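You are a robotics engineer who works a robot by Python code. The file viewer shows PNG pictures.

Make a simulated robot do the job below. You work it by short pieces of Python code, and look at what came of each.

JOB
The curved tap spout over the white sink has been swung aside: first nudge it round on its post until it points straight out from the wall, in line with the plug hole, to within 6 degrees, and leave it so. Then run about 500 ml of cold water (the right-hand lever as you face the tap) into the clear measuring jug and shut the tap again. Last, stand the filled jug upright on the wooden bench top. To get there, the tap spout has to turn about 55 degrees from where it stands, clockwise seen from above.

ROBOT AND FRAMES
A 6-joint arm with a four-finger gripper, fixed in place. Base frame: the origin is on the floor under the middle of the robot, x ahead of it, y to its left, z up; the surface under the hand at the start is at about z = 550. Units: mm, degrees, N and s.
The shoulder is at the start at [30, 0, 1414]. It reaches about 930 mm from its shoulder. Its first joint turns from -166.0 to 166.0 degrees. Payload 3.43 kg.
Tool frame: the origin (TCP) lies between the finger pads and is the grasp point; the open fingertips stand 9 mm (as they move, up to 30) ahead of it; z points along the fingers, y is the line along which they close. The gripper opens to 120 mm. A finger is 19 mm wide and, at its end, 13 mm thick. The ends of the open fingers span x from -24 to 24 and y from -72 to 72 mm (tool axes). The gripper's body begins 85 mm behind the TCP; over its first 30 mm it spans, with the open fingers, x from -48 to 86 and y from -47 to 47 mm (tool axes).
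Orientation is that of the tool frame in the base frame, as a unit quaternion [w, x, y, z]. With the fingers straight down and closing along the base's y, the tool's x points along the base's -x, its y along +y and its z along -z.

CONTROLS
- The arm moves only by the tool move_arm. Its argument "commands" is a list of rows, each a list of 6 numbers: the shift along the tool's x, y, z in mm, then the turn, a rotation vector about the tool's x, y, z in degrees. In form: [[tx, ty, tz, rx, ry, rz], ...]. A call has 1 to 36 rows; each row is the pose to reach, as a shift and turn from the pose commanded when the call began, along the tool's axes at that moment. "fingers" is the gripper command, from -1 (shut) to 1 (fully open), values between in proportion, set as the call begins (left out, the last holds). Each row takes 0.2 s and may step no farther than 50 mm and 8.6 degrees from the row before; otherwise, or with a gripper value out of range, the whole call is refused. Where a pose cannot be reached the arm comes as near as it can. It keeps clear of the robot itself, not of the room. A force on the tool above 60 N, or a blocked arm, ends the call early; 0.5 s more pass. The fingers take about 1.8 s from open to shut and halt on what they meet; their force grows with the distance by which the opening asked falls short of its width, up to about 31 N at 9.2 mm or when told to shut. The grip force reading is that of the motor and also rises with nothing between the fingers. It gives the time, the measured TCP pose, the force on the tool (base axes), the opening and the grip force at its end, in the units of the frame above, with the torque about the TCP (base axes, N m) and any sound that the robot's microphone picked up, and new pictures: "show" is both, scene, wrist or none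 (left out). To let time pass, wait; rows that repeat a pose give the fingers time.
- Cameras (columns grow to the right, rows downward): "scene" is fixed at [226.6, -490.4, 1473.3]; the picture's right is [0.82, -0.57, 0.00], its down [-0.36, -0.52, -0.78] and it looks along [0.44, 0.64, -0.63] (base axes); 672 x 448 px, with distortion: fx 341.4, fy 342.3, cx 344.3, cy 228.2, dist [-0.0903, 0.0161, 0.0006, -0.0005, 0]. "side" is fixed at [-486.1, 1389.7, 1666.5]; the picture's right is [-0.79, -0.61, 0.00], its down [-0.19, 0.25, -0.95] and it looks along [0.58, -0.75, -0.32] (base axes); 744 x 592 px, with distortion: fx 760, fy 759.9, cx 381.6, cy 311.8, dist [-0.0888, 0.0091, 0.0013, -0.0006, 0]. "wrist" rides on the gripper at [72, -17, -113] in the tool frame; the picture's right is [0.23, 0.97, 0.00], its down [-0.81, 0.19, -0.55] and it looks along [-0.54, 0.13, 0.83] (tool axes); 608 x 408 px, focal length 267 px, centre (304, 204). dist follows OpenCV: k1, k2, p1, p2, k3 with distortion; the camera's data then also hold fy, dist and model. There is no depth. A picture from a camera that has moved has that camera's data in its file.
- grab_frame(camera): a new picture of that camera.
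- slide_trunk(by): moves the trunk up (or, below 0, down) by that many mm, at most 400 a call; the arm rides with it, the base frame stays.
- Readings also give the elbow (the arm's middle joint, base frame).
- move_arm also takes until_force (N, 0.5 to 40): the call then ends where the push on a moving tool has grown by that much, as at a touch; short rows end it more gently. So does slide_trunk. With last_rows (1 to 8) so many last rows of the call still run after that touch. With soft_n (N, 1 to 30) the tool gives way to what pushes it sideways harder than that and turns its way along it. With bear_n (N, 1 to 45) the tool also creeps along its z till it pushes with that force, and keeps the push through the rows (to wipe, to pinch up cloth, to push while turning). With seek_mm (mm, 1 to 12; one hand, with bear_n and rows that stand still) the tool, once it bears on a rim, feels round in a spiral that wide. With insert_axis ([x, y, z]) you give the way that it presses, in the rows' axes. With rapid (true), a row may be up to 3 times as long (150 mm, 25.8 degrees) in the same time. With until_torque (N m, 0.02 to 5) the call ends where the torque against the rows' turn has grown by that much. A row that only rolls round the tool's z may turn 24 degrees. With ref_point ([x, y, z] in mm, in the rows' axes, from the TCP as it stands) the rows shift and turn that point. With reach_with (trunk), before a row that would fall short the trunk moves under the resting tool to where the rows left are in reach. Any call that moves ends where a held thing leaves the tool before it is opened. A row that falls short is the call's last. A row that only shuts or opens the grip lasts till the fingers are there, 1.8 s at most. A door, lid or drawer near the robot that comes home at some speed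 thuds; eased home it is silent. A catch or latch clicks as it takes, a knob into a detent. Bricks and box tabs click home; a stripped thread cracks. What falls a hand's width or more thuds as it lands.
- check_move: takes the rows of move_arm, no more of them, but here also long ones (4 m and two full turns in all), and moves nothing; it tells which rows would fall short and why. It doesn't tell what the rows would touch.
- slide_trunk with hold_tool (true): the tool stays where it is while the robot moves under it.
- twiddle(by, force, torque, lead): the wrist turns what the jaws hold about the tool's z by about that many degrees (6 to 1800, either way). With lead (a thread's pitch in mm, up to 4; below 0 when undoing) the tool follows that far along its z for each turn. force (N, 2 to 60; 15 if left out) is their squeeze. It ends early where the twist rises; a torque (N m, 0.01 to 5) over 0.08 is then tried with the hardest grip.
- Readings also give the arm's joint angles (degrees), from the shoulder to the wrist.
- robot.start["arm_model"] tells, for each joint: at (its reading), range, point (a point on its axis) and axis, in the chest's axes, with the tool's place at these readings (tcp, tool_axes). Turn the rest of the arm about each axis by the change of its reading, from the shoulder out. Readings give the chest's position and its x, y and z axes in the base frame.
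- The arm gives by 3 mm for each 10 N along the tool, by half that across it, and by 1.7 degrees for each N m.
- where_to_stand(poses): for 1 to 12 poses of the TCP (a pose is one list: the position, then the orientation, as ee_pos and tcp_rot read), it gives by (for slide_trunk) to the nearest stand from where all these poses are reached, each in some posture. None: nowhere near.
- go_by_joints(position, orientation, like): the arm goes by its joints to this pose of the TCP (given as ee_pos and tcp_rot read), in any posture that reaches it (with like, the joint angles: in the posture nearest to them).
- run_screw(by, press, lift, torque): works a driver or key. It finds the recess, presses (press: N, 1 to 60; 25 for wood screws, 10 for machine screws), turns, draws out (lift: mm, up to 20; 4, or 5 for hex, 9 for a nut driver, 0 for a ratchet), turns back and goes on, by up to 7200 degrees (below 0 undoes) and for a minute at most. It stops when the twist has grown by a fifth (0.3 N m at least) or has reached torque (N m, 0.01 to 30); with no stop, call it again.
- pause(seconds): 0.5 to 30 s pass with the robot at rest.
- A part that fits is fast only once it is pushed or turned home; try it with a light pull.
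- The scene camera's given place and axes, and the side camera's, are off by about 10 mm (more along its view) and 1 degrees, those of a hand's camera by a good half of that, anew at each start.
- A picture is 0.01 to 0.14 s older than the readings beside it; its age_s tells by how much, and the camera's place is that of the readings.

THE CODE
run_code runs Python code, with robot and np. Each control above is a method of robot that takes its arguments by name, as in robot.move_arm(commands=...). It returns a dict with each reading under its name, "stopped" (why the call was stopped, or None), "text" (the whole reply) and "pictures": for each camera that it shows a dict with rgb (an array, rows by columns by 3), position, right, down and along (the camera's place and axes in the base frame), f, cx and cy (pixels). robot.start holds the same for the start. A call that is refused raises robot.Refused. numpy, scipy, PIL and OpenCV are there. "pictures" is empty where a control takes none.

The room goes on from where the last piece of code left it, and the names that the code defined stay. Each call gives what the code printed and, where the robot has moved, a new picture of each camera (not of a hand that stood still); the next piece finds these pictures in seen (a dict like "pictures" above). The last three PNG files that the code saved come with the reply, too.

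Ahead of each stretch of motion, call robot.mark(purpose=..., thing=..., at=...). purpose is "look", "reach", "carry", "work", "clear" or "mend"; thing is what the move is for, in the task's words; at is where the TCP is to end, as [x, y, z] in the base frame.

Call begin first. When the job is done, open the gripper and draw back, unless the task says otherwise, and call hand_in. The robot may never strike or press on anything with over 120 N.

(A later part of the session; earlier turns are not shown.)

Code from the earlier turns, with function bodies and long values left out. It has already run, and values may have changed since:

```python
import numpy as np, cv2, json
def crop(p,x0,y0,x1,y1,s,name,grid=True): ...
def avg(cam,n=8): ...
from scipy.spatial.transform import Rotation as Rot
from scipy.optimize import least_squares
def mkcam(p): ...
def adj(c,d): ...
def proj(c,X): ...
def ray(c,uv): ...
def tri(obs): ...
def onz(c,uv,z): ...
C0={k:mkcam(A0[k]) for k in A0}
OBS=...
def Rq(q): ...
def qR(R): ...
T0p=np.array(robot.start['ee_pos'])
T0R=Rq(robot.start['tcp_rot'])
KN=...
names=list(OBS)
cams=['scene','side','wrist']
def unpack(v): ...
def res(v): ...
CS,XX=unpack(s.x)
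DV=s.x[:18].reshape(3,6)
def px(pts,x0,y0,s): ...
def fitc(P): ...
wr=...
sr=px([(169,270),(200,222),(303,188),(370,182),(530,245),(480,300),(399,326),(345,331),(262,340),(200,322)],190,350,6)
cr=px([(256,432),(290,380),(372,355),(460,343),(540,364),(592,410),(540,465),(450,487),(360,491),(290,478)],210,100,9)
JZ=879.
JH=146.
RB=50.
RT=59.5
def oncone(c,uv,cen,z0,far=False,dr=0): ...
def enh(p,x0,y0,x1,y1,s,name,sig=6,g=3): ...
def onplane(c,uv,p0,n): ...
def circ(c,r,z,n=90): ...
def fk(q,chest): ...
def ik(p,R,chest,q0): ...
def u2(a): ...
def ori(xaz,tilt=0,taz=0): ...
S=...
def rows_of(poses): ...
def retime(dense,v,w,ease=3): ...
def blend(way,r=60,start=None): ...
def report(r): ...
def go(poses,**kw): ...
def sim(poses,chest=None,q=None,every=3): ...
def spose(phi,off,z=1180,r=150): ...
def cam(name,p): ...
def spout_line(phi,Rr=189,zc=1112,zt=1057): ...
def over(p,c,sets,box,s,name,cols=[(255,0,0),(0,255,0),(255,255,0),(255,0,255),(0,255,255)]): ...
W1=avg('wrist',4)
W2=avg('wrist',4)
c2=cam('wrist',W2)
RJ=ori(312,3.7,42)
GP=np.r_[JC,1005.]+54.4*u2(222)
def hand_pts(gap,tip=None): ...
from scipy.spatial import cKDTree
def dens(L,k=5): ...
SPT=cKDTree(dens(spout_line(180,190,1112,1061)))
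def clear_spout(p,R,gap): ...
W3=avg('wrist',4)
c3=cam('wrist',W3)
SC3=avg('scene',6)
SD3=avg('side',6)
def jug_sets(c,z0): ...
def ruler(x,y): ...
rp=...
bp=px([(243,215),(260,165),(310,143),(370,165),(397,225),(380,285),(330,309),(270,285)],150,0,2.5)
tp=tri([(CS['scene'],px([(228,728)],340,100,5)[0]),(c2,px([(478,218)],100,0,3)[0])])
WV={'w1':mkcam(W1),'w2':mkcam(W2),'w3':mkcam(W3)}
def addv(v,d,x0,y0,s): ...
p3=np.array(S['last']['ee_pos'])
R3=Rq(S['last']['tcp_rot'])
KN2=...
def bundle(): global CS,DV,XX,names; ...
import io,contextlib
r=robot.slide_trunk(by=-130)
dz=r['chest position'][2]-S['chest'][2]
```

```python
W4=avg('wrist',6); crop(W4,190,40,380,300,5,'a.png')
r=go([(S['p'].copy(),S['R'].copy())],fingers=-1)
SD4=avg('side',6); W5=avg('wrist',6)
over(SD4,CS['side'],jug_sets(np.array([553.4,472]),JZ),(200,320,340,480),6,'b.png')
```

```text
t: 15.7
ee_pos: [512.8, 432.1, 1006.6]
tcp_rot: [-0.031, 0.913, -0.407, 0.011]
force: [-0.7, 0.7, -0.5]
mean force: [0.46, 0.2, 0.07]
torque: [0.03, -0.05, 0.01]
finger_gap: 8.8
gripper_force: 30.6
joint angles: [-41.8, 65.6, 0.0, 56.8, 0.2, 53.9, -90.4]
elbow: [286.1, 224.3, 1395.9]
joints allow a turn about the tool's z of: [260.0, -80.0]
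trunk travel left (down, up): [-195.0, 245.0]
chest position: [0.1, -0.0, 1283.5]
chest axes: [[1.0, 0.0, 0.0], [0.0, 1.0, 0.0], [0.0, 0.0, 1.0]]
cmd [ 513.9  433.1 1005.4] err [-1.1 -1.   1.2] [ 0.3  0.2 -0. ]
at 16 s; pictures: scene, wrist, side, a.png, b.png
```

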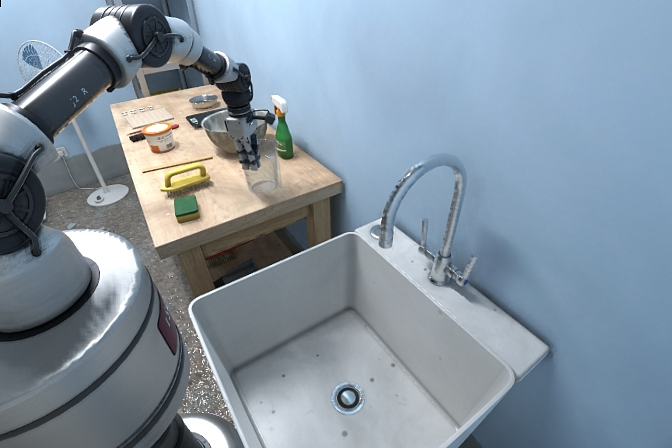

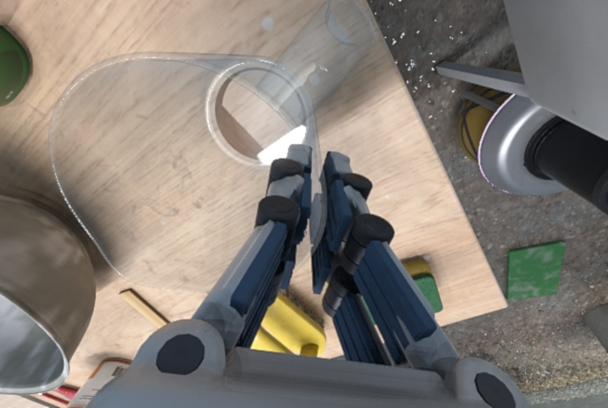

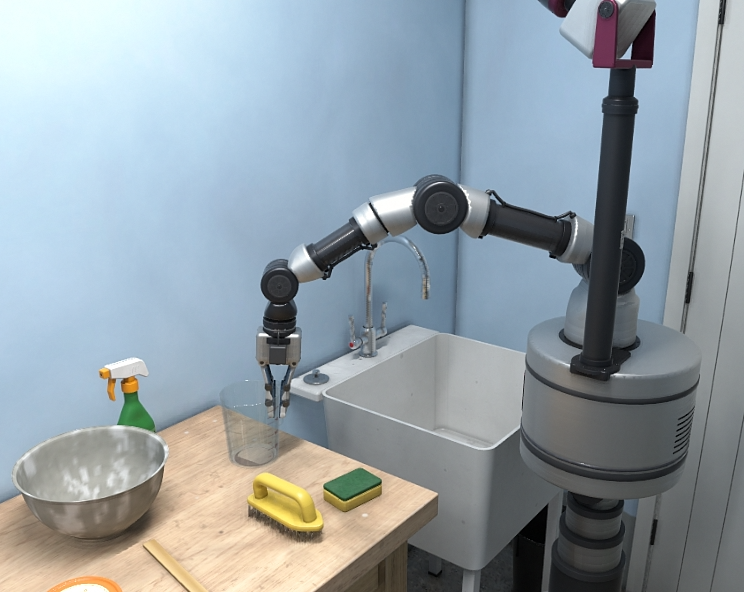

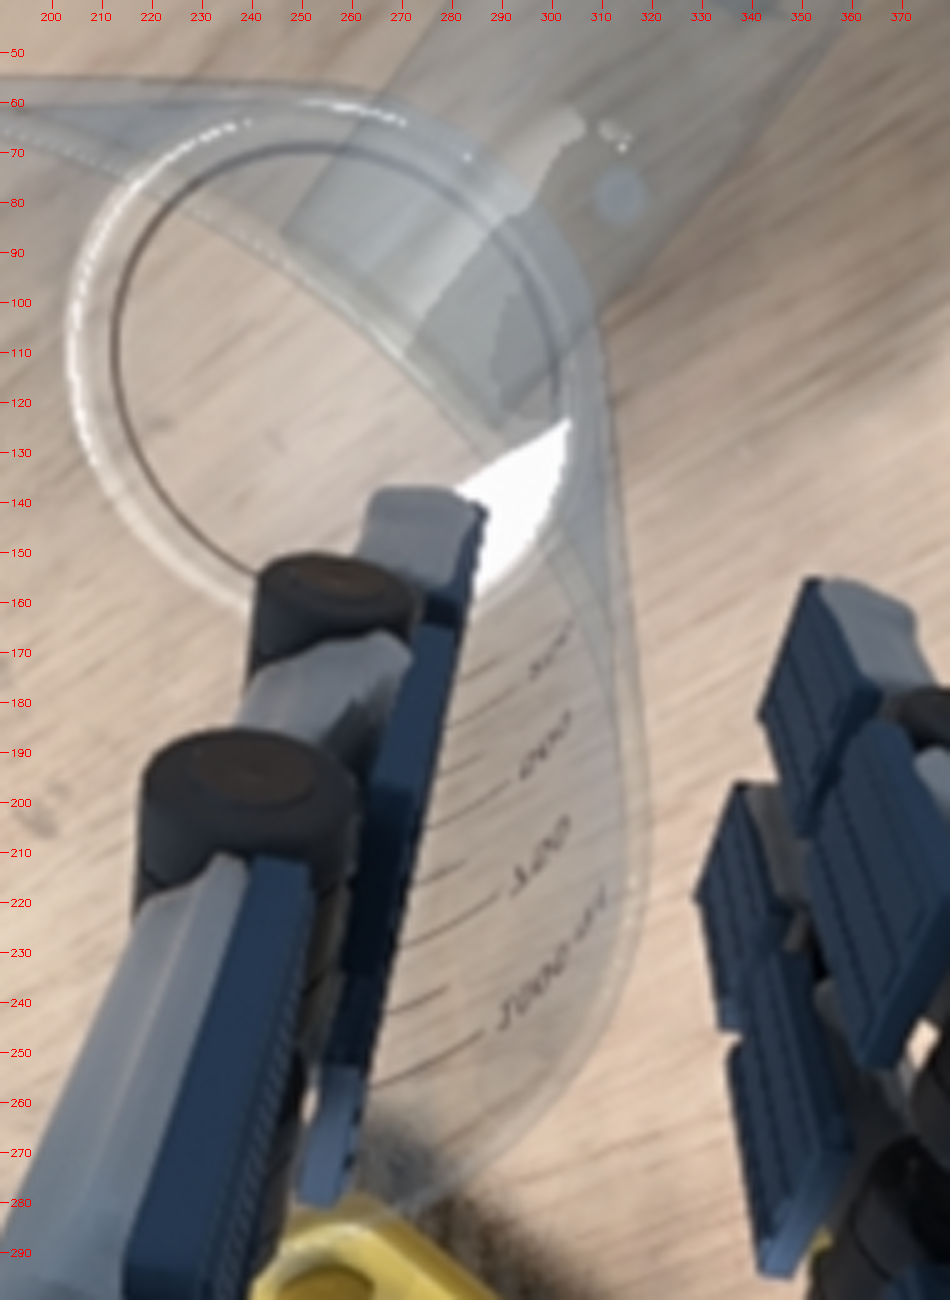

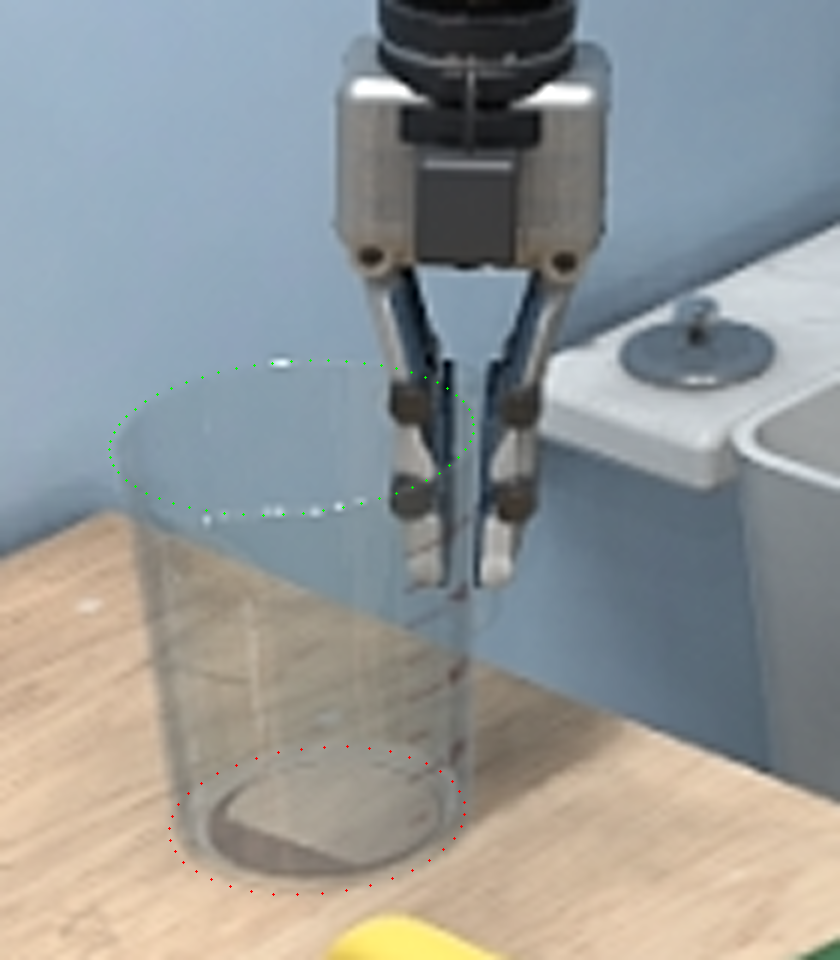

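```python
pg=np.array(S['last']['ee_pos']); Rg=Rq(S['last']['tcp_rot'])
JC1=np.array([552.6,471.0])
jugw=np.concatenate([circ(JC1,RB+(RT-RB)*h/JH,JZ+h,24) for h in (0,50,100,146)]+[np.array([np.r_[JC1,z]+100*u2(283) for z in (915,960,1020)]),np.array([np.r_[JC1,1025]+70*u2(103)])])
JT=(jugw-pg)@Rg     # jug points in tool frame
JB=Rg.T@(np.r_[JC1,JZ]-pg); JAX=Rg.T@np.array([0,0,1.]); print('jug base in tool',JB,np.array2string(JAX,precision=3))
def boxd(P,lo,hi):
    d=np.maximum(np.maximum(np.array(lo)-P,P-np.array(hi)),0); return np.linalg.norm(d,axis=1)
def room(P):
    out={}
    out['spout']=SPT.query(P)[0]-12
    zz=np.clip((860-P[:,2])/310,0,1)
    inner=np.min([P[:,0]-(209+22*zz),(683-22*zz)-P[:,0],P[:,1]+(418-25*zz),(123-25*zz)-P[:,1]],axis=0)
    outer=np.max([199-P[:,0],P[:,1]-134,-430-P[:,1]],axis=0)
    h=np.where(inner>0,inner,np.maximum(outer,0))
    out['sink']=np.hypot(h,np.maximum(P[:,2]-860,0))
    out['bench']=boxd(P,(181,349,0),(797,1900,879))
    out['wall']=797-P[:,0]
    out['things']=np.min([boxd(P,(255,400,879),(340,515,912)),boxd(P,(255,555,879),(420,630,965)),boxd(P,(670,590,879),(770,690,1110)),boxd(P,(470,662,879),(735,930,1003))],axis=0)
    out['tap']=np.min([boxd(P,(722,-175,858),(771,-124,942)),boxd(P,(732,-228,895),(761,-70,923)),boxd(P,(740,-81,909),(753,-68,994))],axis=0)
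    return out
def check(poses,gap,jug=False,every=1,q=None):
    q=S['q'] if q is None else q
    for i,(p,R) in enumerate(poses):
        q,e=ik(p,R,S['chest'],q); _,_,pts=fk(q,S['chest'])
        h={k:v.min() for k,v in room(p+hand_pts(gap)@R.T).items()}
        a={k:v.min()-55 for k,v in room(np.linspace(pts[3],pts[5],15)).items()}
        s='%d %s q%s e%.1f hand %s %.0f arm %s %.0f'%(i,p,q[[0,1,3,4,5,6]].round(),e,min(h,key=h.get),min(h.values()),min(a,key=a.get),min(a.values()))
        if jug:
            j={k:v.min() for k,v in room(p+JT@R.T).items()}; s+=' jug %s %.0f'%(min(j,key=j.get),min(j.values()))
        if i%every==0 or i==len(poses)-1: print(s)
    return q
def yawed(R,a): return Rot.from_euler('z',a,degrees=True).as_matrix()@R
RS=yawed(RJ,-42)
JS=np.array([568,-149.5]); FZ=550.
PS=np.r_[JS,FZ]-RS@JB; print('TCP in sink',PS)
way4=retime(blend([(S['p']+[0,-10,62],RJ),(np.array([492,20,1060.]),yawed(RJ,-36)),(np.array([498,-50,760.]),RS),(PS+[0,0,50],RS),(PS+[0,0,12],RS)],r=[35,110,70,20]),40,8,3)
print(len(way4)); q=check(way4,9,True)
print(robot.check_move(commands=rows_of(way4))['text'])
```

```text
jug base in tool [ -1.7 -47.1 131. ] [-0.005 -0.066 -0.998]
TCP in sink [ 512.5 -151.2  677.7]
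25
0 [ 513.9  431.5 1015.1] q[-42.  64.  57.   0.  55. -90.] e0.0 hand bench 107 arm things 228 jug bench 8
1 [ 513.9  428.4 1034.5] q[-42.  62.  58.   0.  56. -91.] e0.0 hand bench 126 arm wall 240 jug bench 28
2 [ 513.4  415.2 1059.8] q[-41.  58.  62.   0.  56. -91.] e0.0 hand bench 152 arm wall 241 jug bench 53
3 [ 511.4  377.3 1066.6] q[-38.  53.  71.  -0.  52. -90.] e0.0 hand bench 158 arm wall 243 jug bench 60
4 [ 509.3  338.1 1065.8] q[-35.  49.  79.  -0.  48. -89.] e0.0 hand bench 158 arm wall 246 jug bench 59
5 [ 507.1  298.9 1065.1] q[-32.  46.  86.  -0.  44. -89.] e0.0 hand bench 161 arm wall 249 jug bench 58
6 [ 505.   259.7 1064.4] q[-29.  43.  92.  -0.  41. -89.] e0.0 hand bench 169 arm wall 251 jug bench 59
7 [ 502.9  220.5 1063.7] q[-25.  41.  97.  -0.  39. -89.] e0.0 hand sink 184 arm wall 254 jug bench 79
8 [ 500.8  181.4 1063. ] q[-21.  39. 101.  -0.  36. -89.] e0.0 hand sink 175 arm wall 256 jug sink 78
9 [ 498.6  142.2 1062.2] q[-17.  37. 105.   0.  35. -90.] e0.0 hand sink 173 arm wall 259 jug sink 75
10 [ 496.6  103.1 1059.8] q[-12.  36. 107.   0.  33. -91.] e0.0 hand spout 145 arm spout 231 jug sink 72
11 [ 494.9   65.5 1048.8] q[ -8.  36. 109.   0.  30. -91.] e0.0 hand spout 106 arm spout 197 jug sink 61
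12 [ 493.8   33.3 1026.7] q[ -4.  39. 110.   0.  27. -92.] e0.0 hand spout 72 arm spout 164 jug sink 51
13 [493.6  10.2 995.2] q[ -1.  43. 110.   1.  23. -94.] e0.0 hand spout 50 arm spout 133 jug sink 57
14 [494.   -3.6 958.5] q[  1.  48. 109.   1.  19. -95.] e0.0 hand spout 37 arm spout 110 jug sink 69
15 [494.8 -12.6 920.3] q[  2.  54. 107.   1.  16. -96.] e0.0 hand spout 31 arm spout 94 jug sink 75
16 [495.6 -21.5 882.1] q[  3.  59. 104.   2.  13. -97.] e0.0 hand spout 37 arm spout 82 jug sink 75
17 [496.3 -30.4 843.9] q[  4.  65. 101.   2.  10. -98.] e0.0 hand spout 65 arm spout 74 jug sink 71
18 [497.3 -40.7 806. ] q[  5.  71.  97.   3.   9. -99.] e0.0 hand spout 85 arm spout 65 jug sink 68
19 [499.6 -59.6 771.9] q[   7.   76.   91.    3.    9. -101.] e0.0 hand spout 90 arm spout 56 jug sink 63
20 [503.8 -90.  748. ] q[  11.   81.   86.    4.   10. -105.] e0.0 hand spout 93 arm spout 40 jug sink 57
21 [ 509.  -126.8  735.5] q[  15.   83.   81.    5.   12. -110.] e0.0 hand spout 95 arm spout 25 jug sink 51
22 [ 512.3 -149.4  718.9] q[  18.   87.   75.    5.   14. -112.] e0.0 hand spout 109 arm spout 26 jug sink 46
23 [ 512.5 -151.2  699.5] q[  18.   90.   72.    5.   15. -112.] e0.0 hand sink 124 arm spout 34 jug sink 45
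24 [ 512.5 -151.2  689.7] q[  18.   92.   70.    4.   15. -112.] e0.0 hand sink 123 arm spout 38 jug sink 44
every row is in reach
at 16 s; pictures: scene, wrist, side
```

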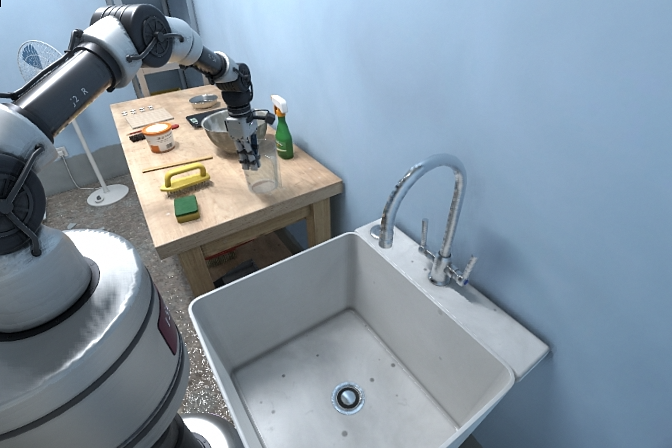

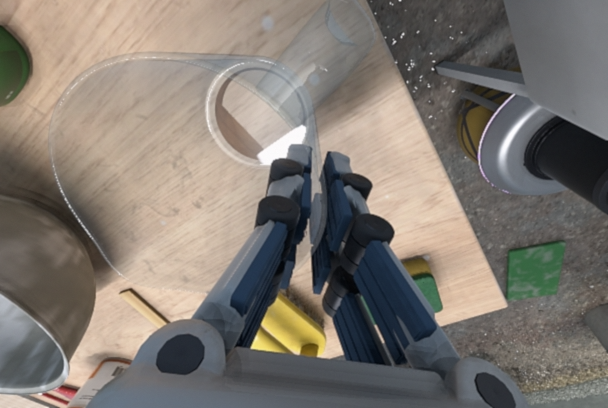

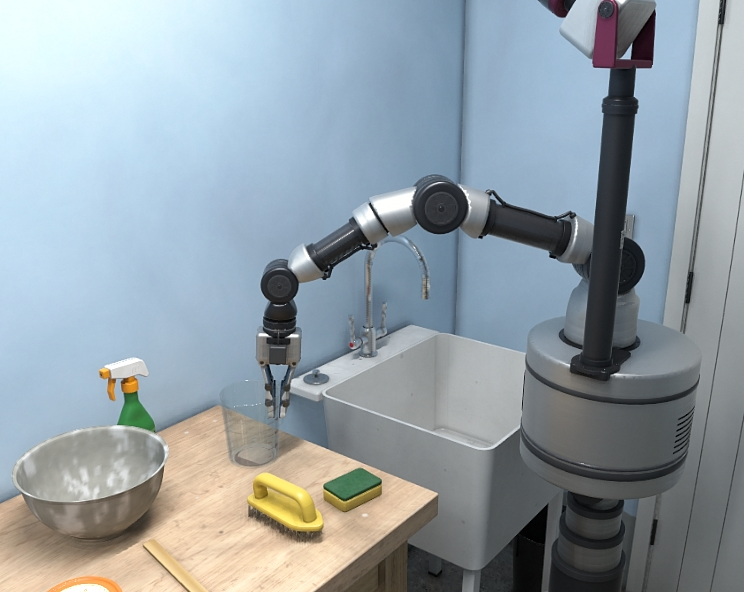

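```python
way4=retime(blend([(S['p']+[0,-10,62],RJ),(np.array([478,22,1060.]),yawed(RJ,-36)),(np.array([485,-15,728.]),RS),(PS+[0,0,28],RS),(PS+[0,0,9],RS)],r=[35,110,70,20]),40,8,3)
print(len(way4)); q=check(way4,9,True,every=2)
t=robot.check_move(commands=rows_of(way4))['text']; print(t)
if t.startswith('every row is in reach'):
    robot.mark(purpose='carry',thing='clear measuring jug',at=[float(v) for v in PS])
    r=go(way4)
    rt=robot.pause(seconds=1.0); print(rt['text'])
```

```text
26
0 [ 513.9  431.6 1015. ] q[-42.  64.  57.   0.  55. -90.] e0.0 hand bench 107 arm things 228 jug bench 8
2 [ 513.1  415.8 1059.3] q[-41.  58.  62.   0.  56. -91.] e0.0 hand bench 151 arm wall 241 jug bench 52
4 [ 506.5  340.2 1065.9] q[-36.  49.  80.  -0.  48. -89.] e0.0 hand bench 158 arm wall 249 jug bench 59
6 [ 499.6  263.1 1064.4] q[-29.  43.  93.  -0.  41. -88.] e0.0 hand bench 168 arm wall 257 jug bench 58
8 [ 492.7  185.9 1063. ] q[-22.  38. 103.  -0.  36. -89.] e0.0 hand sink 175 arm wall 264 jug sink 79
10 [ 485.8  108.9 1060.3] q[-13.  35. 110.   0.  32. -90.] e0.0 hand spout 153 arm spout 240 jug sink 73
12 [ 480.7   40.6 1027.5] q[ -5.  37. 113.   0.  26. -91.] e0.0 hand spout 84 arm spout 176 jug sink 47
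14 [480.2  10.7 957.4] q[ -1.  47. 112.   1.  17. -93.] e0.0 hand spout 57 arm spout 129 jug sink 54
16 [481.8   2.  880.4] q[ -0.  59. 107.   1.  10. -94.] e0.0 hand spout 59 arm spout 109 jug sink 58
18 [483.4  -6.6 803.5] q[  1.  71. 100.   1.   6. -94.] e0.0 hand sink 86 arm spout 101 jug sink 61
20 [489.6 -37.8 735.4] q[  5.  82.  89.   3.   6. -98.] e0.0 hand sink 109 arm spout 85 jug sink 70
22 [ 504.1 -109.4  712.5] q[  13.   87.   79.    5.   11. -108.] e0.0 hand spout 120 arm spout 42 jug sink 54
24 [ 512.5 -151.2  696.3] q[  18.   91.   71.    4.   15. -112.] e0.0 hand sink 124 arm spout 36 jug sink 45
25 [ 512.5 -151.2  686.7] q[  18.   92.   69.    4.   15. -112.] e0.0 hand sink 123 arm spout 40 jug sink 44
every row is in reach
t: 21.4
ee_pos: [510.3, -150.3, 687.9]
tcp_rot: [-0.021, 0.708, -0.705, 0.022]
force: [0.3, 0.4, -2.2]
torque: [0.02, 0.05, 0.0]
finger_gap: 8.8
gripper_force: 30.9
joint angles: [17.9, 92.2, 0.0, 69.5, 3.7, 14.9, -111.6]
elbow: [365.6, -107.5, 1232.5]
joints allow a turn about the tool's z of: [280.0, -60.0]
trunk travel left (down, up): [-195.0, 245.0]
chest position: [0.2, -0.0, 1283.5]
chest axes: [[1.0, 0.0, -0.0001], [0.0, 1.0, 0.0], [0.0001, 0.0, 1.0]]
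cmd [ 512.5 -151.2  686.7] err [-2.2  0.9  1.2] [-0.1  0.2  0.2]
t: 22.4
ee_pos: [511.7, -151.4, 687.5]
tcp_rot: [-0.021, 0.708, -0.705, 0.023]
force: [-0.2, -0.4, -1.5]
mean force: [0.11, -0.05, -1.21]
torque: [0.03, 0.1, -0.01]
finger_gap: 8.8
gripper_force: 30.6
joint angles: [17.9, 92.3, 0.0, 69.4, 3.7, 14.9, -111.7]
elbow: [365.0, -108.0, 1234.1]
trunk travel left (down, up): [-195.0, 245.0]
chest position: [0.2, -0.0, 1283.5]
chest axes: [[1.0, 0.0, -0.0001], [0.0, 1.0, 0.0], [0.0001, 0.0, 1.0]]
at 22 s; pictures: scene, wrist, side
```

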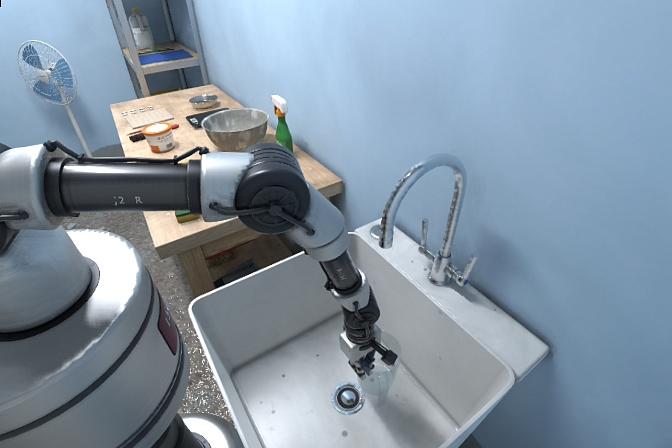

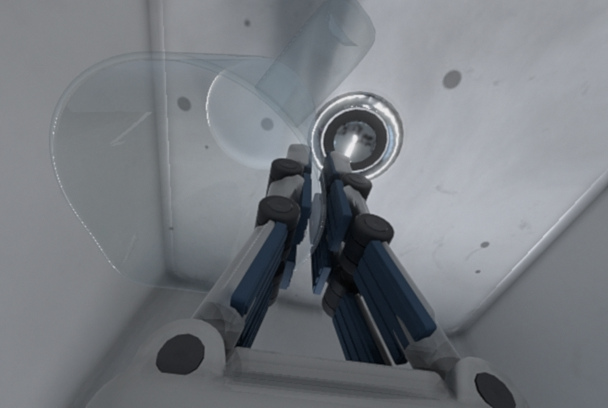

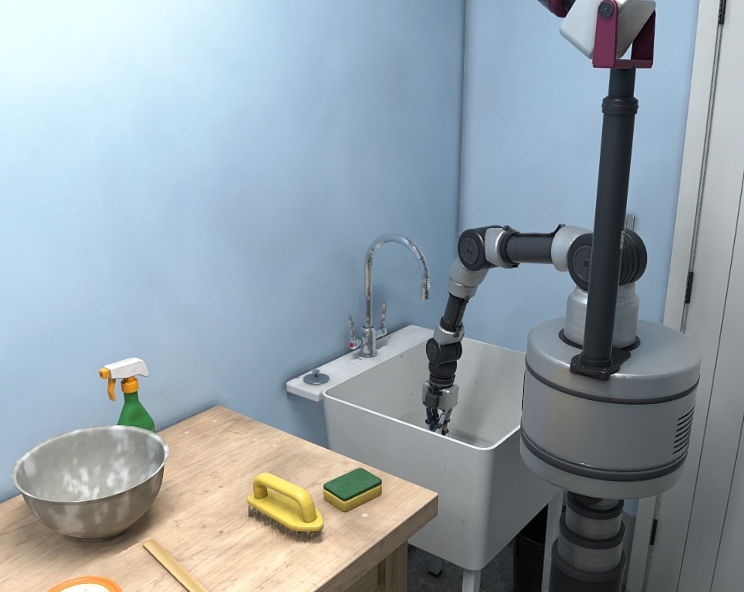

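```python
W6=avg('wrist',6)
p0=S['p'].copy()
r=go([(p0+[0,0,-d],RS) for d in (4,7,9.5,11.5,13.5)],until_force=3)
```

```text
t: 24.0
ee_pos: [512.0, -150.9, 677.4]
tcp_rot: [-0.021, 0.708, -0.705, 0.023]
force: [-0.6, 0.3, -1.3]
torque: [0.04, 0.08, 0.03]
finger_gap: 8.8
gripper_force: 30.5
joint angles: [17.9, 94.2, 0.0, 67.0, 3.6, 15.4, -111.5]
elbow: [361.5, -108.9, 1218.4]
joints allow a turn about the tool's z of: [280.0, -60.0]
trunk travel left (down, up): [-196.0, 244.0]
chest position: [0.2, -0.0, 1283.5]
chest axes: [[1.0, 0.0, 0.0], [0.0, 1.0, 0.0], [0.0, 0.0, 1.0]]
stopped in row 5: the force on the tool changed by as much as was asked; the commanded pose now lies on the row's line, as far along as the tool got
STOPPED stopped in row 5: the force on the tool changed by as much as was asked; the commanded pose now lies on the row's line, as far along as the tool got
cmd [ 512.  -150.9  677.4] err [0. 0. 0.] [0. 0. 0.]
at 24 s; pictures: scene, wrist, side
```

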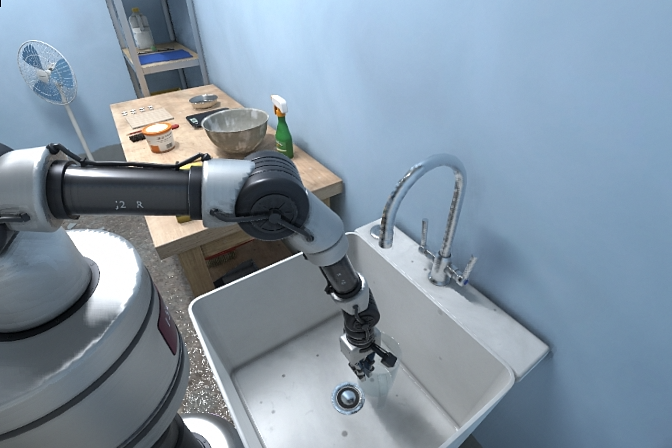

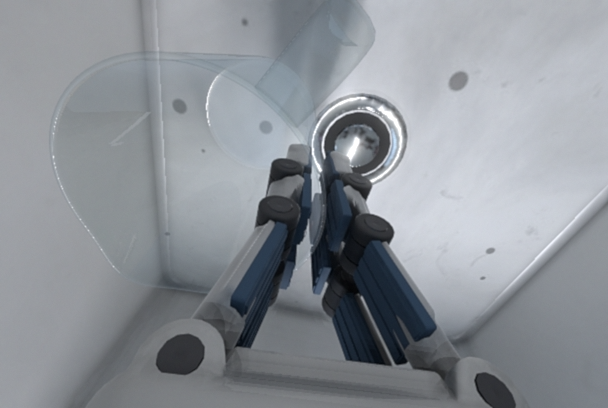

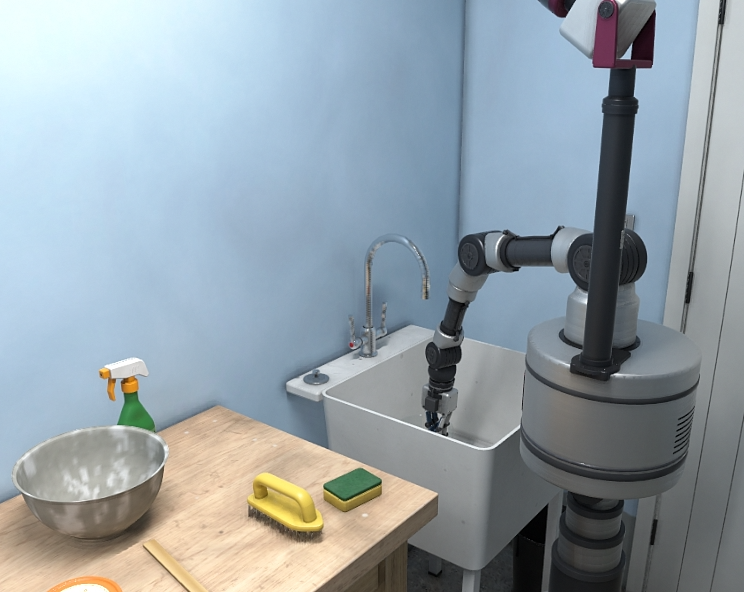

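```python
S['p']=np.array([p0[0],p0[1],677.2]); S['R']=RS.copy(); PS1=S['p'].copy()
LO=np.array([745.8,-223.5,909.]); LL=83.
def ltop(lam): return LO+LL*np.array([-np.sin(np.radians(lam)),0,np.cos(np.radians(lam))])
def RL_(th,be): return ori(270,th,0)@Rot.from_euler('y',-be,degrees=True).as_matrix()
# wrist camera in the tool frame
cw=CS['w3']; WCt=R3.T@(cw['C']-p3); cw0=cam('wrist',W3); WRt=cw0['R']@R3; WCt=R3.T@(cw0['C']-p3)
def wcam(p,R): 
    c=dict(cw0); c['R']=WRt@R.T; c['C']=p+R@WCt; return c
for th,be in [(33,12),(28,12),(28,16),(33,16),(25,14)]:
    R=RL_(th,be); p=ltop(0)-R@np.array([-16,-6,12])
    print(th,be,'jug px',proj(wcam(p,R),[np.r_[JS,550],np.r_[JS,618],np.r_[JS,696]]).ravel(), 'opened', proj(wcam(p+[-40,0,-8],R),[np.r_[JS,618]]).ravel())
    check([(p,R),(p+[-40,0,-8],R)],36,q=[25,60,0,50,0,30,-110])
```

```text
33 12 jug px [526.1 168.7 525.2 186.8 523.9 213.2] opened [498.4 175.3]
0 [ 736.2 -241.6  995.8] q[  27.   74.   49.   42.   40. -149.] e0.0 hand wall 16 arm spout 64
1 [ 696.2 -241.6  987.8] q[  29.   68.   64.   50.   35. -161.] e0.0 hand tap 49 arm spout 75
28 12 jug px [503.4 154.1 503.8 171.6 504.5 197.2] opened [478.7 162. ]
0 [ 736.6 -241.6  996.6] q[  26.   77.   40.   32.   48. -138.] e0.0 hand wall 16 arm spout 61
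1 [ 696.6 -241.6  988.6] q[  28.   70.   58.   39.   40. -149.] e0.0 hand tap 51 arm spout 72
28 16 jug px [511.5 142.4 510.8 161.2 509.8 188.3] opened [485.5 151. ]
0 [ 737.2 -242.2  995.5] q[  28.   82.   30.   34.   55. -138.] e0.0 hand wall 15 arm spout 69
1 [ 697.2 -242.2  987.5] q[  29.   72.   53.   40.   45. -150.] e0.0 hand tap 50 arm spout 84
33 16 jug px [534.1 157.9 531.8 177.2 528.5 205. ] opened [504.9 165.1]
0 [ 736.9 -242.2  994.7] q[  28.   77.   42.   42.   47. -149.] e0.0 hand wall 14 arm spout 75
1 [ 696.9 -242.2  986.7] q[  30.   70.   59.   50.   41. -161.] e0.0 hand tap 48 arm spout 87
25 14 jug px [494.2 140.1 495.  157.9 496.  183.7] opened [470.6 148.9]
0 [ 737.1 -241.9  996.5] q[  27.   84.   25.   28.   58. -132.] e0.0 hand wall 16 arm spout 61
1 [ 697.1 -241.9  988.5] q[  28.   72.   51.   34.   46. -143.] e0.0 hand tap 50 arm spout 76
at 24 s; pictures: none, as the robot has not moved
```

```python
RL=RL_(30,12); OFFL=np.array([-16,-6,12.]); PL=ltop(0)-RL@OFFL; PRE=PL-48*RL[:,2]
up=PS1-RS[:,2]*58
way5=retime(blend([(up,RS),(np.array([492,-240,752.]),RS),(np.array([520,-285,935.]),RL_(10,4)),(np.array([640,-275,1050.]),RL_(26,11)),(PRE,RL)],r=[12,50,90,40]),42,8,(2,3))
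print(len(way5)); check(way5,36)
print(robot.check_move(commands=rows_of(way5))['text'])
# clearance of the fingers from the standing jug's rim
JSm=(np.array(S['last']['ee_pos'])+Rq(S['last']['tcp_rot'])@JB)[:2]; print('jug at',JSm)
jt=cKDTree(np.concatenate([circ(JSm,RB+(RT-RB)*h/JH,FZ+h,120) for h in np.arange(80,147,3)]+[np.array([np.r_[JSm,692]+rr*u2(241)+s*u2(331) for rr in range(58,104,3) for s in (-10,0,10)])]))
print([round(jt.query(p+hand_pts(36,30)@R.T)[0].min()) for p,R in way5[:8]])
```

```text
16
0 [ 511.6 -151.2  690.9] q[  18.   92.   70.    5.   15. -112.] e0.0 hand sink 123 arm spout 38
1 [ 509.9 -151.2  718.4] q[  18.   87.   76.    5.   14. -113.] e0.0 hand spout 110 arm spout 28
2 [ 503.6 -178.3  740.3] q[  21.   83.   79.    5.   15. -116.] e0.0 hand spout 93 arm spout 28
3 [ 497.  -217.4  751.1] q[  26.   82.   78.    6.   16. -121.] e0.0 hand sink 95 arm spout 46
4 [ 496.9 -245.   780.8] q[  29.   79.   79.    9.   18. -127.] e0.0 hand sink 70 arm spout 62
5 [ 502.4 -256.7  819.9] q[  31.   73.   82.   13.   20. -132.] e0.0 hand sink 78 arm spout 72
6 [ 508.7 -266.4  859.5] q[  32.   69.   84.   15.   23. -136.] e0.0 hand spout 74 arm spout 83
7 [ 519.2 -274.3  898.6] q[  33.   64.   84.   17.   27. -138.] e0.0 hand spout 75 arm spout 92
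8 [ 536.1 -279.3  935.9] q[  33.   61.   83.   19.   30. -139.] e0.0 hand spout 78 arm spout 101
9 [ 559.2 -281.   970. ] q[  33.   59.   82.   25.   33. -145.] e0.0 hand spout 81 arm spout 114
10 [ 587.7 -279.4  999.8] q[  33.   58.   79.   30.   36. -148.] e0.0 hand spout 82 arm spout 121
11 [ 617.7 -276.8 1028.1] q[  33.   57.   74.   34.   39. -150.] e0.0 hand spout 82 arm spout 128
12 [ 654.4 -269.7 1044.2] q[  32.   60.   68.   37.   41. -150.] e0.0 hand spout 79 arm spout 123
13 [ 683.9 -260.9 1042.1] q[  30.   63.   62.   37.   42. -148.] e0.0 hand wall 69 arm spout 109
14 [ 703.2 -254.7 1038.7] q[  29.   66.   57.   37.   43. -147.] e0.0 hand wall 49 arm spout 98
15 [ 712.9 -251.6 1036.9] q[  28.   67.   54.   37.   44. -146.] e0.0 hand wall 39 arm spout 93
every row is in reach
jug at [ 567.2 -149.4]
[13, 14, 15, 27, 61, 99, 137, 175]
at 24 s; pictures: scene, wrist, side
```

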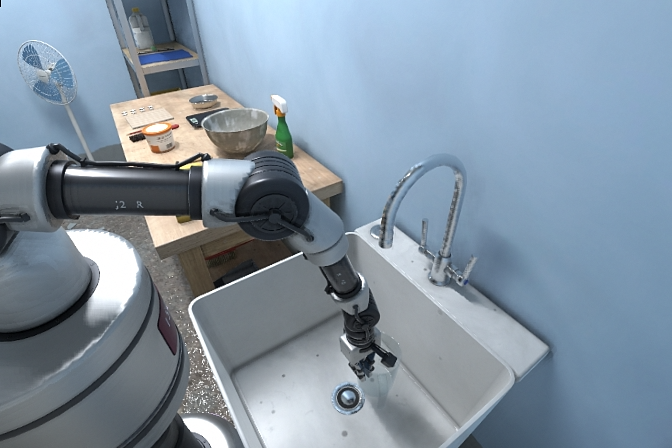

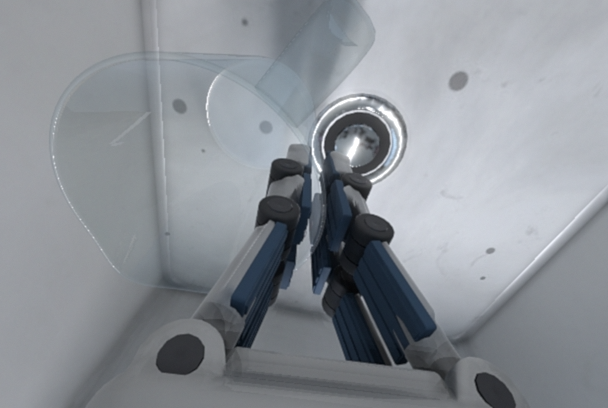

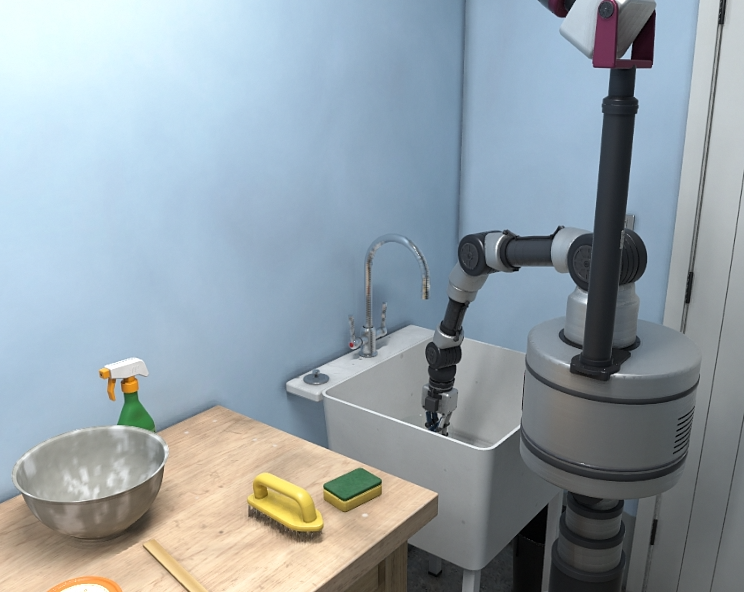

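```python
up=PS1-RS[:,2]*60
robot.mark(purpose='clear',thing='clear measuring jug',at=[float(v) for v in up])
r=go([(S['p'].copy(),RS)],fingers=-0.4)
W7=avg('wrist',6)
wa=retime(blend([(up,RS)]),25,8,(1,0))
r=go(wa)
W8=avg('wrist',6)
way5=retime(blend([(np.array([492,-240,756.]),RS),(np.array([520,-285,935.]),RL_(10,4)),(np.array([640,-275,1050.]),RL_(26,11)),(PRE,RL)],r=[45,90,40]),42,8,(1,3))
robot.mark(purpose='reach',thing='cold water lever',at=[float(v) for v in PL])
if not r['stopped']: r=go(way5)
W9=avg('wrist',8); c9=cam('wrist',W9); SC9=avg('scene',8); SD9=avg('side',8)
lev=np.linspace(LO,ltop(0),8); hot=lev+[0,149,0]
over(W9,c9,[lev,hot]+jug_sets(JSm,FZ),(150,0,608,408),2.5,'a.png')
over(SC9,CS['scene'],jug_sets(JSm,FZ),(330,315,430,415),9,'b.png')
over(SC9,CS['scene'],[lev,hot],(400,190,520,300),8,'c.png')
```

```text
t: 24.7
ee_pos: [512.1, -150.9, 677.5]
tcp_rot: [-0.021, 0.708, -0.705, 0.023]
force: [0.5, 0.3, -0.3]
mean force: [-0.3, 0.31, -0.12]
torque: [0.01, 0.01, 0.0]
finger_gap: 35.9
gripper_force: 0.1
joint angles: [17.9, 94.2, 0.0, 67.0, 3.6, 15.4, -111.5]
elbow: [365.9, -106.4, 1219.9]
joints allow a turn about the tool's z of: [280.0, -60.0]
trunk travel left (down, up): [-196.0, 244.0]
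chest position: [0.1, -0.0, 1283.5]
chest axes: [[1.0, 0.0, 0.0], [0.0, 1.0, 0.0], [0.0, 0.0, 1.0]]
cmd [ 512.5 -151.2  677.2] err [-0.4  0.3  0.3] [-0.2  0.1  0.2]
t: 25.8
ee_pos: [507.7, -151.1, 736.6]
tcp_rot: [-0.021, 0.708, -0.705, 0.023]
force: [1.3, 0.2, -0.3]
torque: [0.01, 0.01, -0.02]
finger_gap: 35.9
gripper_force: 0.0
joint angles: [18.1, 83.9, 0.0, 79.2, 4.1, 13.4, -112.3]
elbow: [368.0, -112.2, 1288.1]
joints allow a turn about the tool's z of: [280.0, -60.0]
trunk travel left (down, up): [-196.0, 244.0]
chest position: [0.2, -0.0, 1283.5]
chest axes: [[1.0, 0.0, -0.0001], [0.0, 1.0, 0.0], [0.0001, 0.0, 1.0]]
cmd [ 508.7 -151.2  737.1] err [-1.   0.1 -0.5] [-0.2  0.1  0.2]
t: 29.0
ee_pos: [712.1, -250.3, 1036.9]
tcp_rot: [-0.253, 0.699, -0.66, 0.11]
force: [-0.7, -0.8, 0.6]
torque: [-0.01, 0.01, 0.0]
finger_gap: 35.9
gripper_force: 0.0
joint angles: [28.3, 67.3, 0.0, 54.4, 37.3, 43.4, -145.9]
elbow: [328.2, -162.5, 1390.4]
joints allow a turn about the tool's z of: [310.0, -20.0]
trunk travel left (down, up): [-196.0, 244.0]
chest position: [-0.2, 0.1, 1283.5]
chest axes: [[1.0, 0.0, 0.0003], [0.0, 1.0, -0.0001], [-0.0003, 0.0001, 1.0]]
cmd [ 712.9 -251.6 1036.9] err [-0.8  1.3 -0. ] [-0.   0.1  0.1]
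at 29 s; pictures: scene, wrist, side, a.png, b.png, c.png
```

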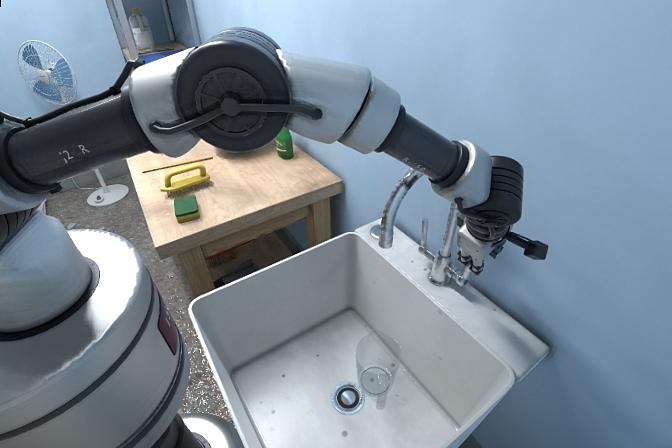

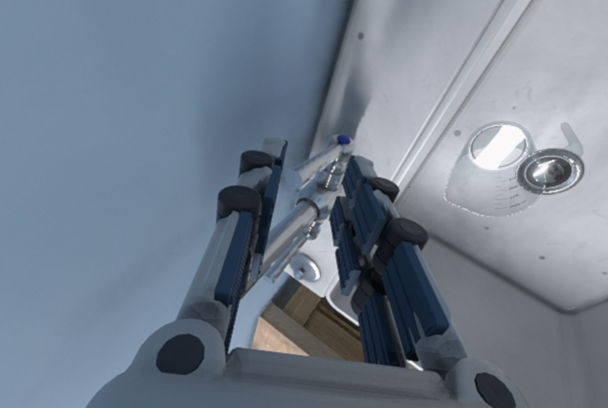

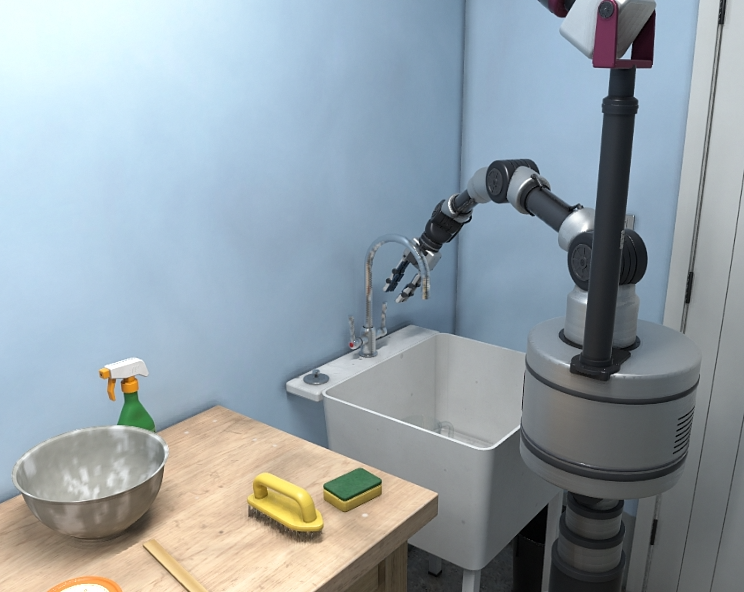

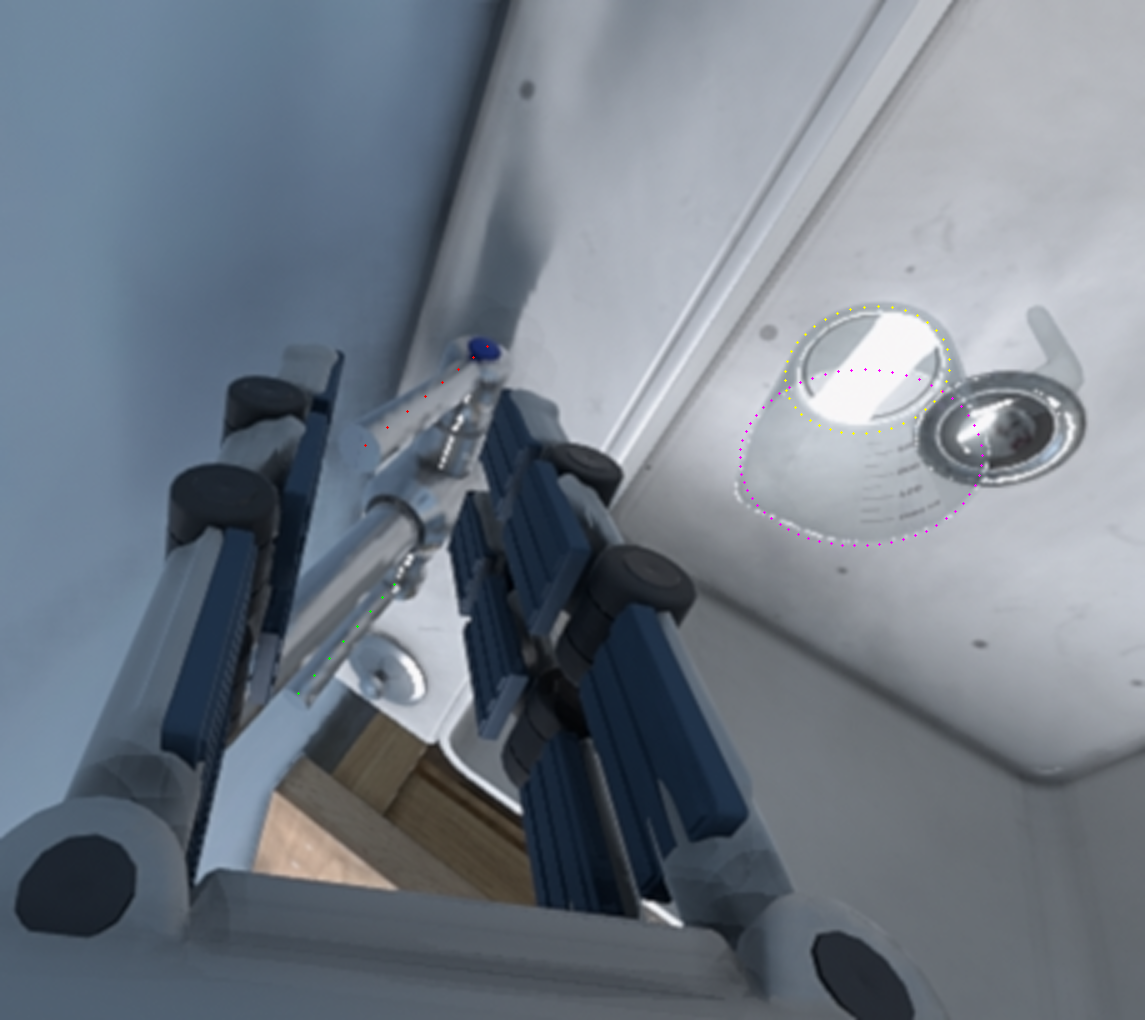

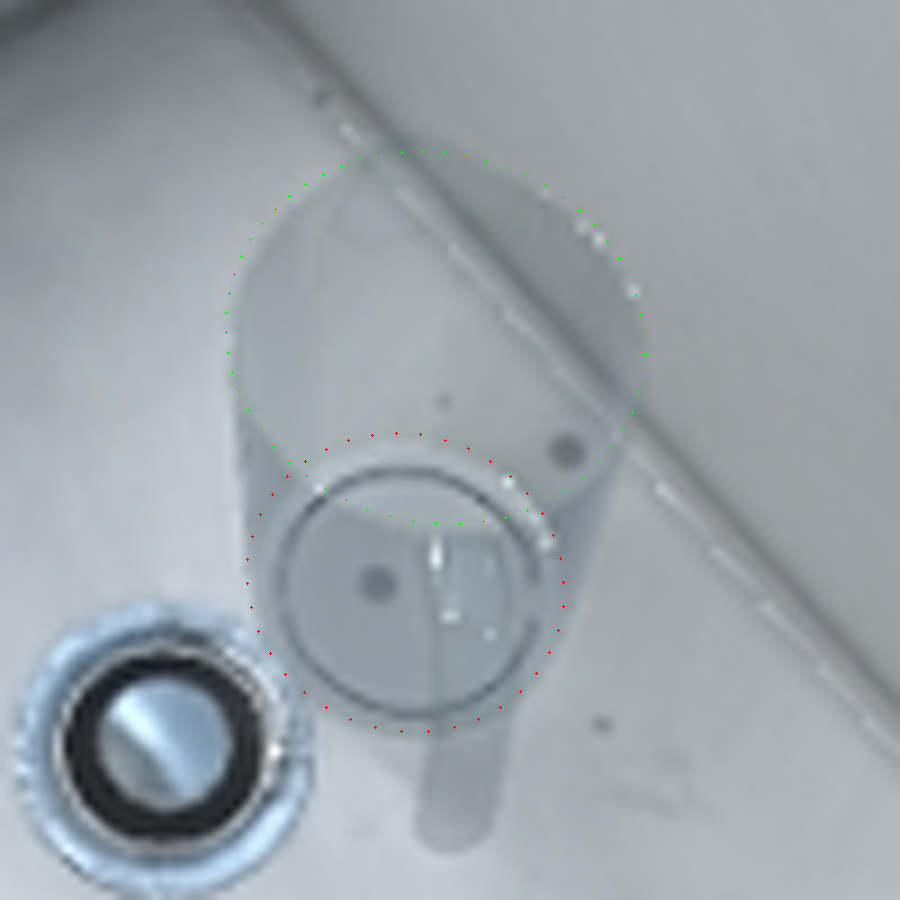

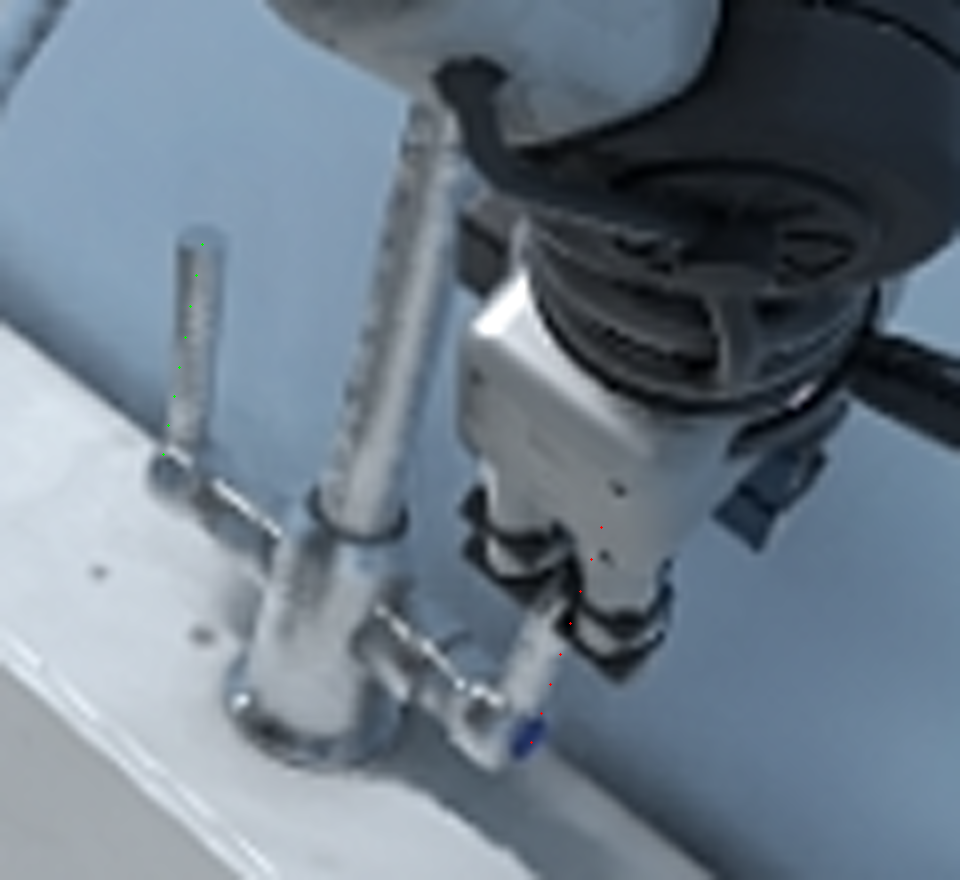

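```python
crop(W9,270,120,370,220,10,'a.png')
ut=px([(352,447)],150,0,2.5)[0]
X=tri([(c9,ut),(CS['side'],(384.0,301.5)),(CS['scene'],(473.8,256.7))]); print(X, onz(c9,ut,992), tri([(c9,ut),(CS['side'],(384.0,301.5))]))
print('blue',tri([(c9,px([(484,349)],150,0,2.5)[0]),(CS['scene'],(465.5,281.5))]), 'ls4',onz(c9,px([(527,89)],150,0,2.5)[0],858),XX['ls4'])
p9=np.array(S['last']['ee_pos']); R9=Rq(S['last']['tcp_rot']); print('in tool',R9.T@(X-p9))
over(SD9,CS['side'],[lev,hot,np.array([p9+R9@np.array([x,y,30]) for x in (-24,24) for y in (-18,18)])],(340,250,440,370),8,'b.png')
```

```text
[ 746.8 -222.5  991.3] [ 749.9 -219.9  992. ] [ 747.7 -222.3  993. ]
blue [ 746.1 -222.   909.8] ls4 [ 781.3 -294.1  858. ] [ 781.9 -293.2  857.7]
in tool [-15.4  -7.3  61.3]
at 29 s; pictures: a.png, b.png
```

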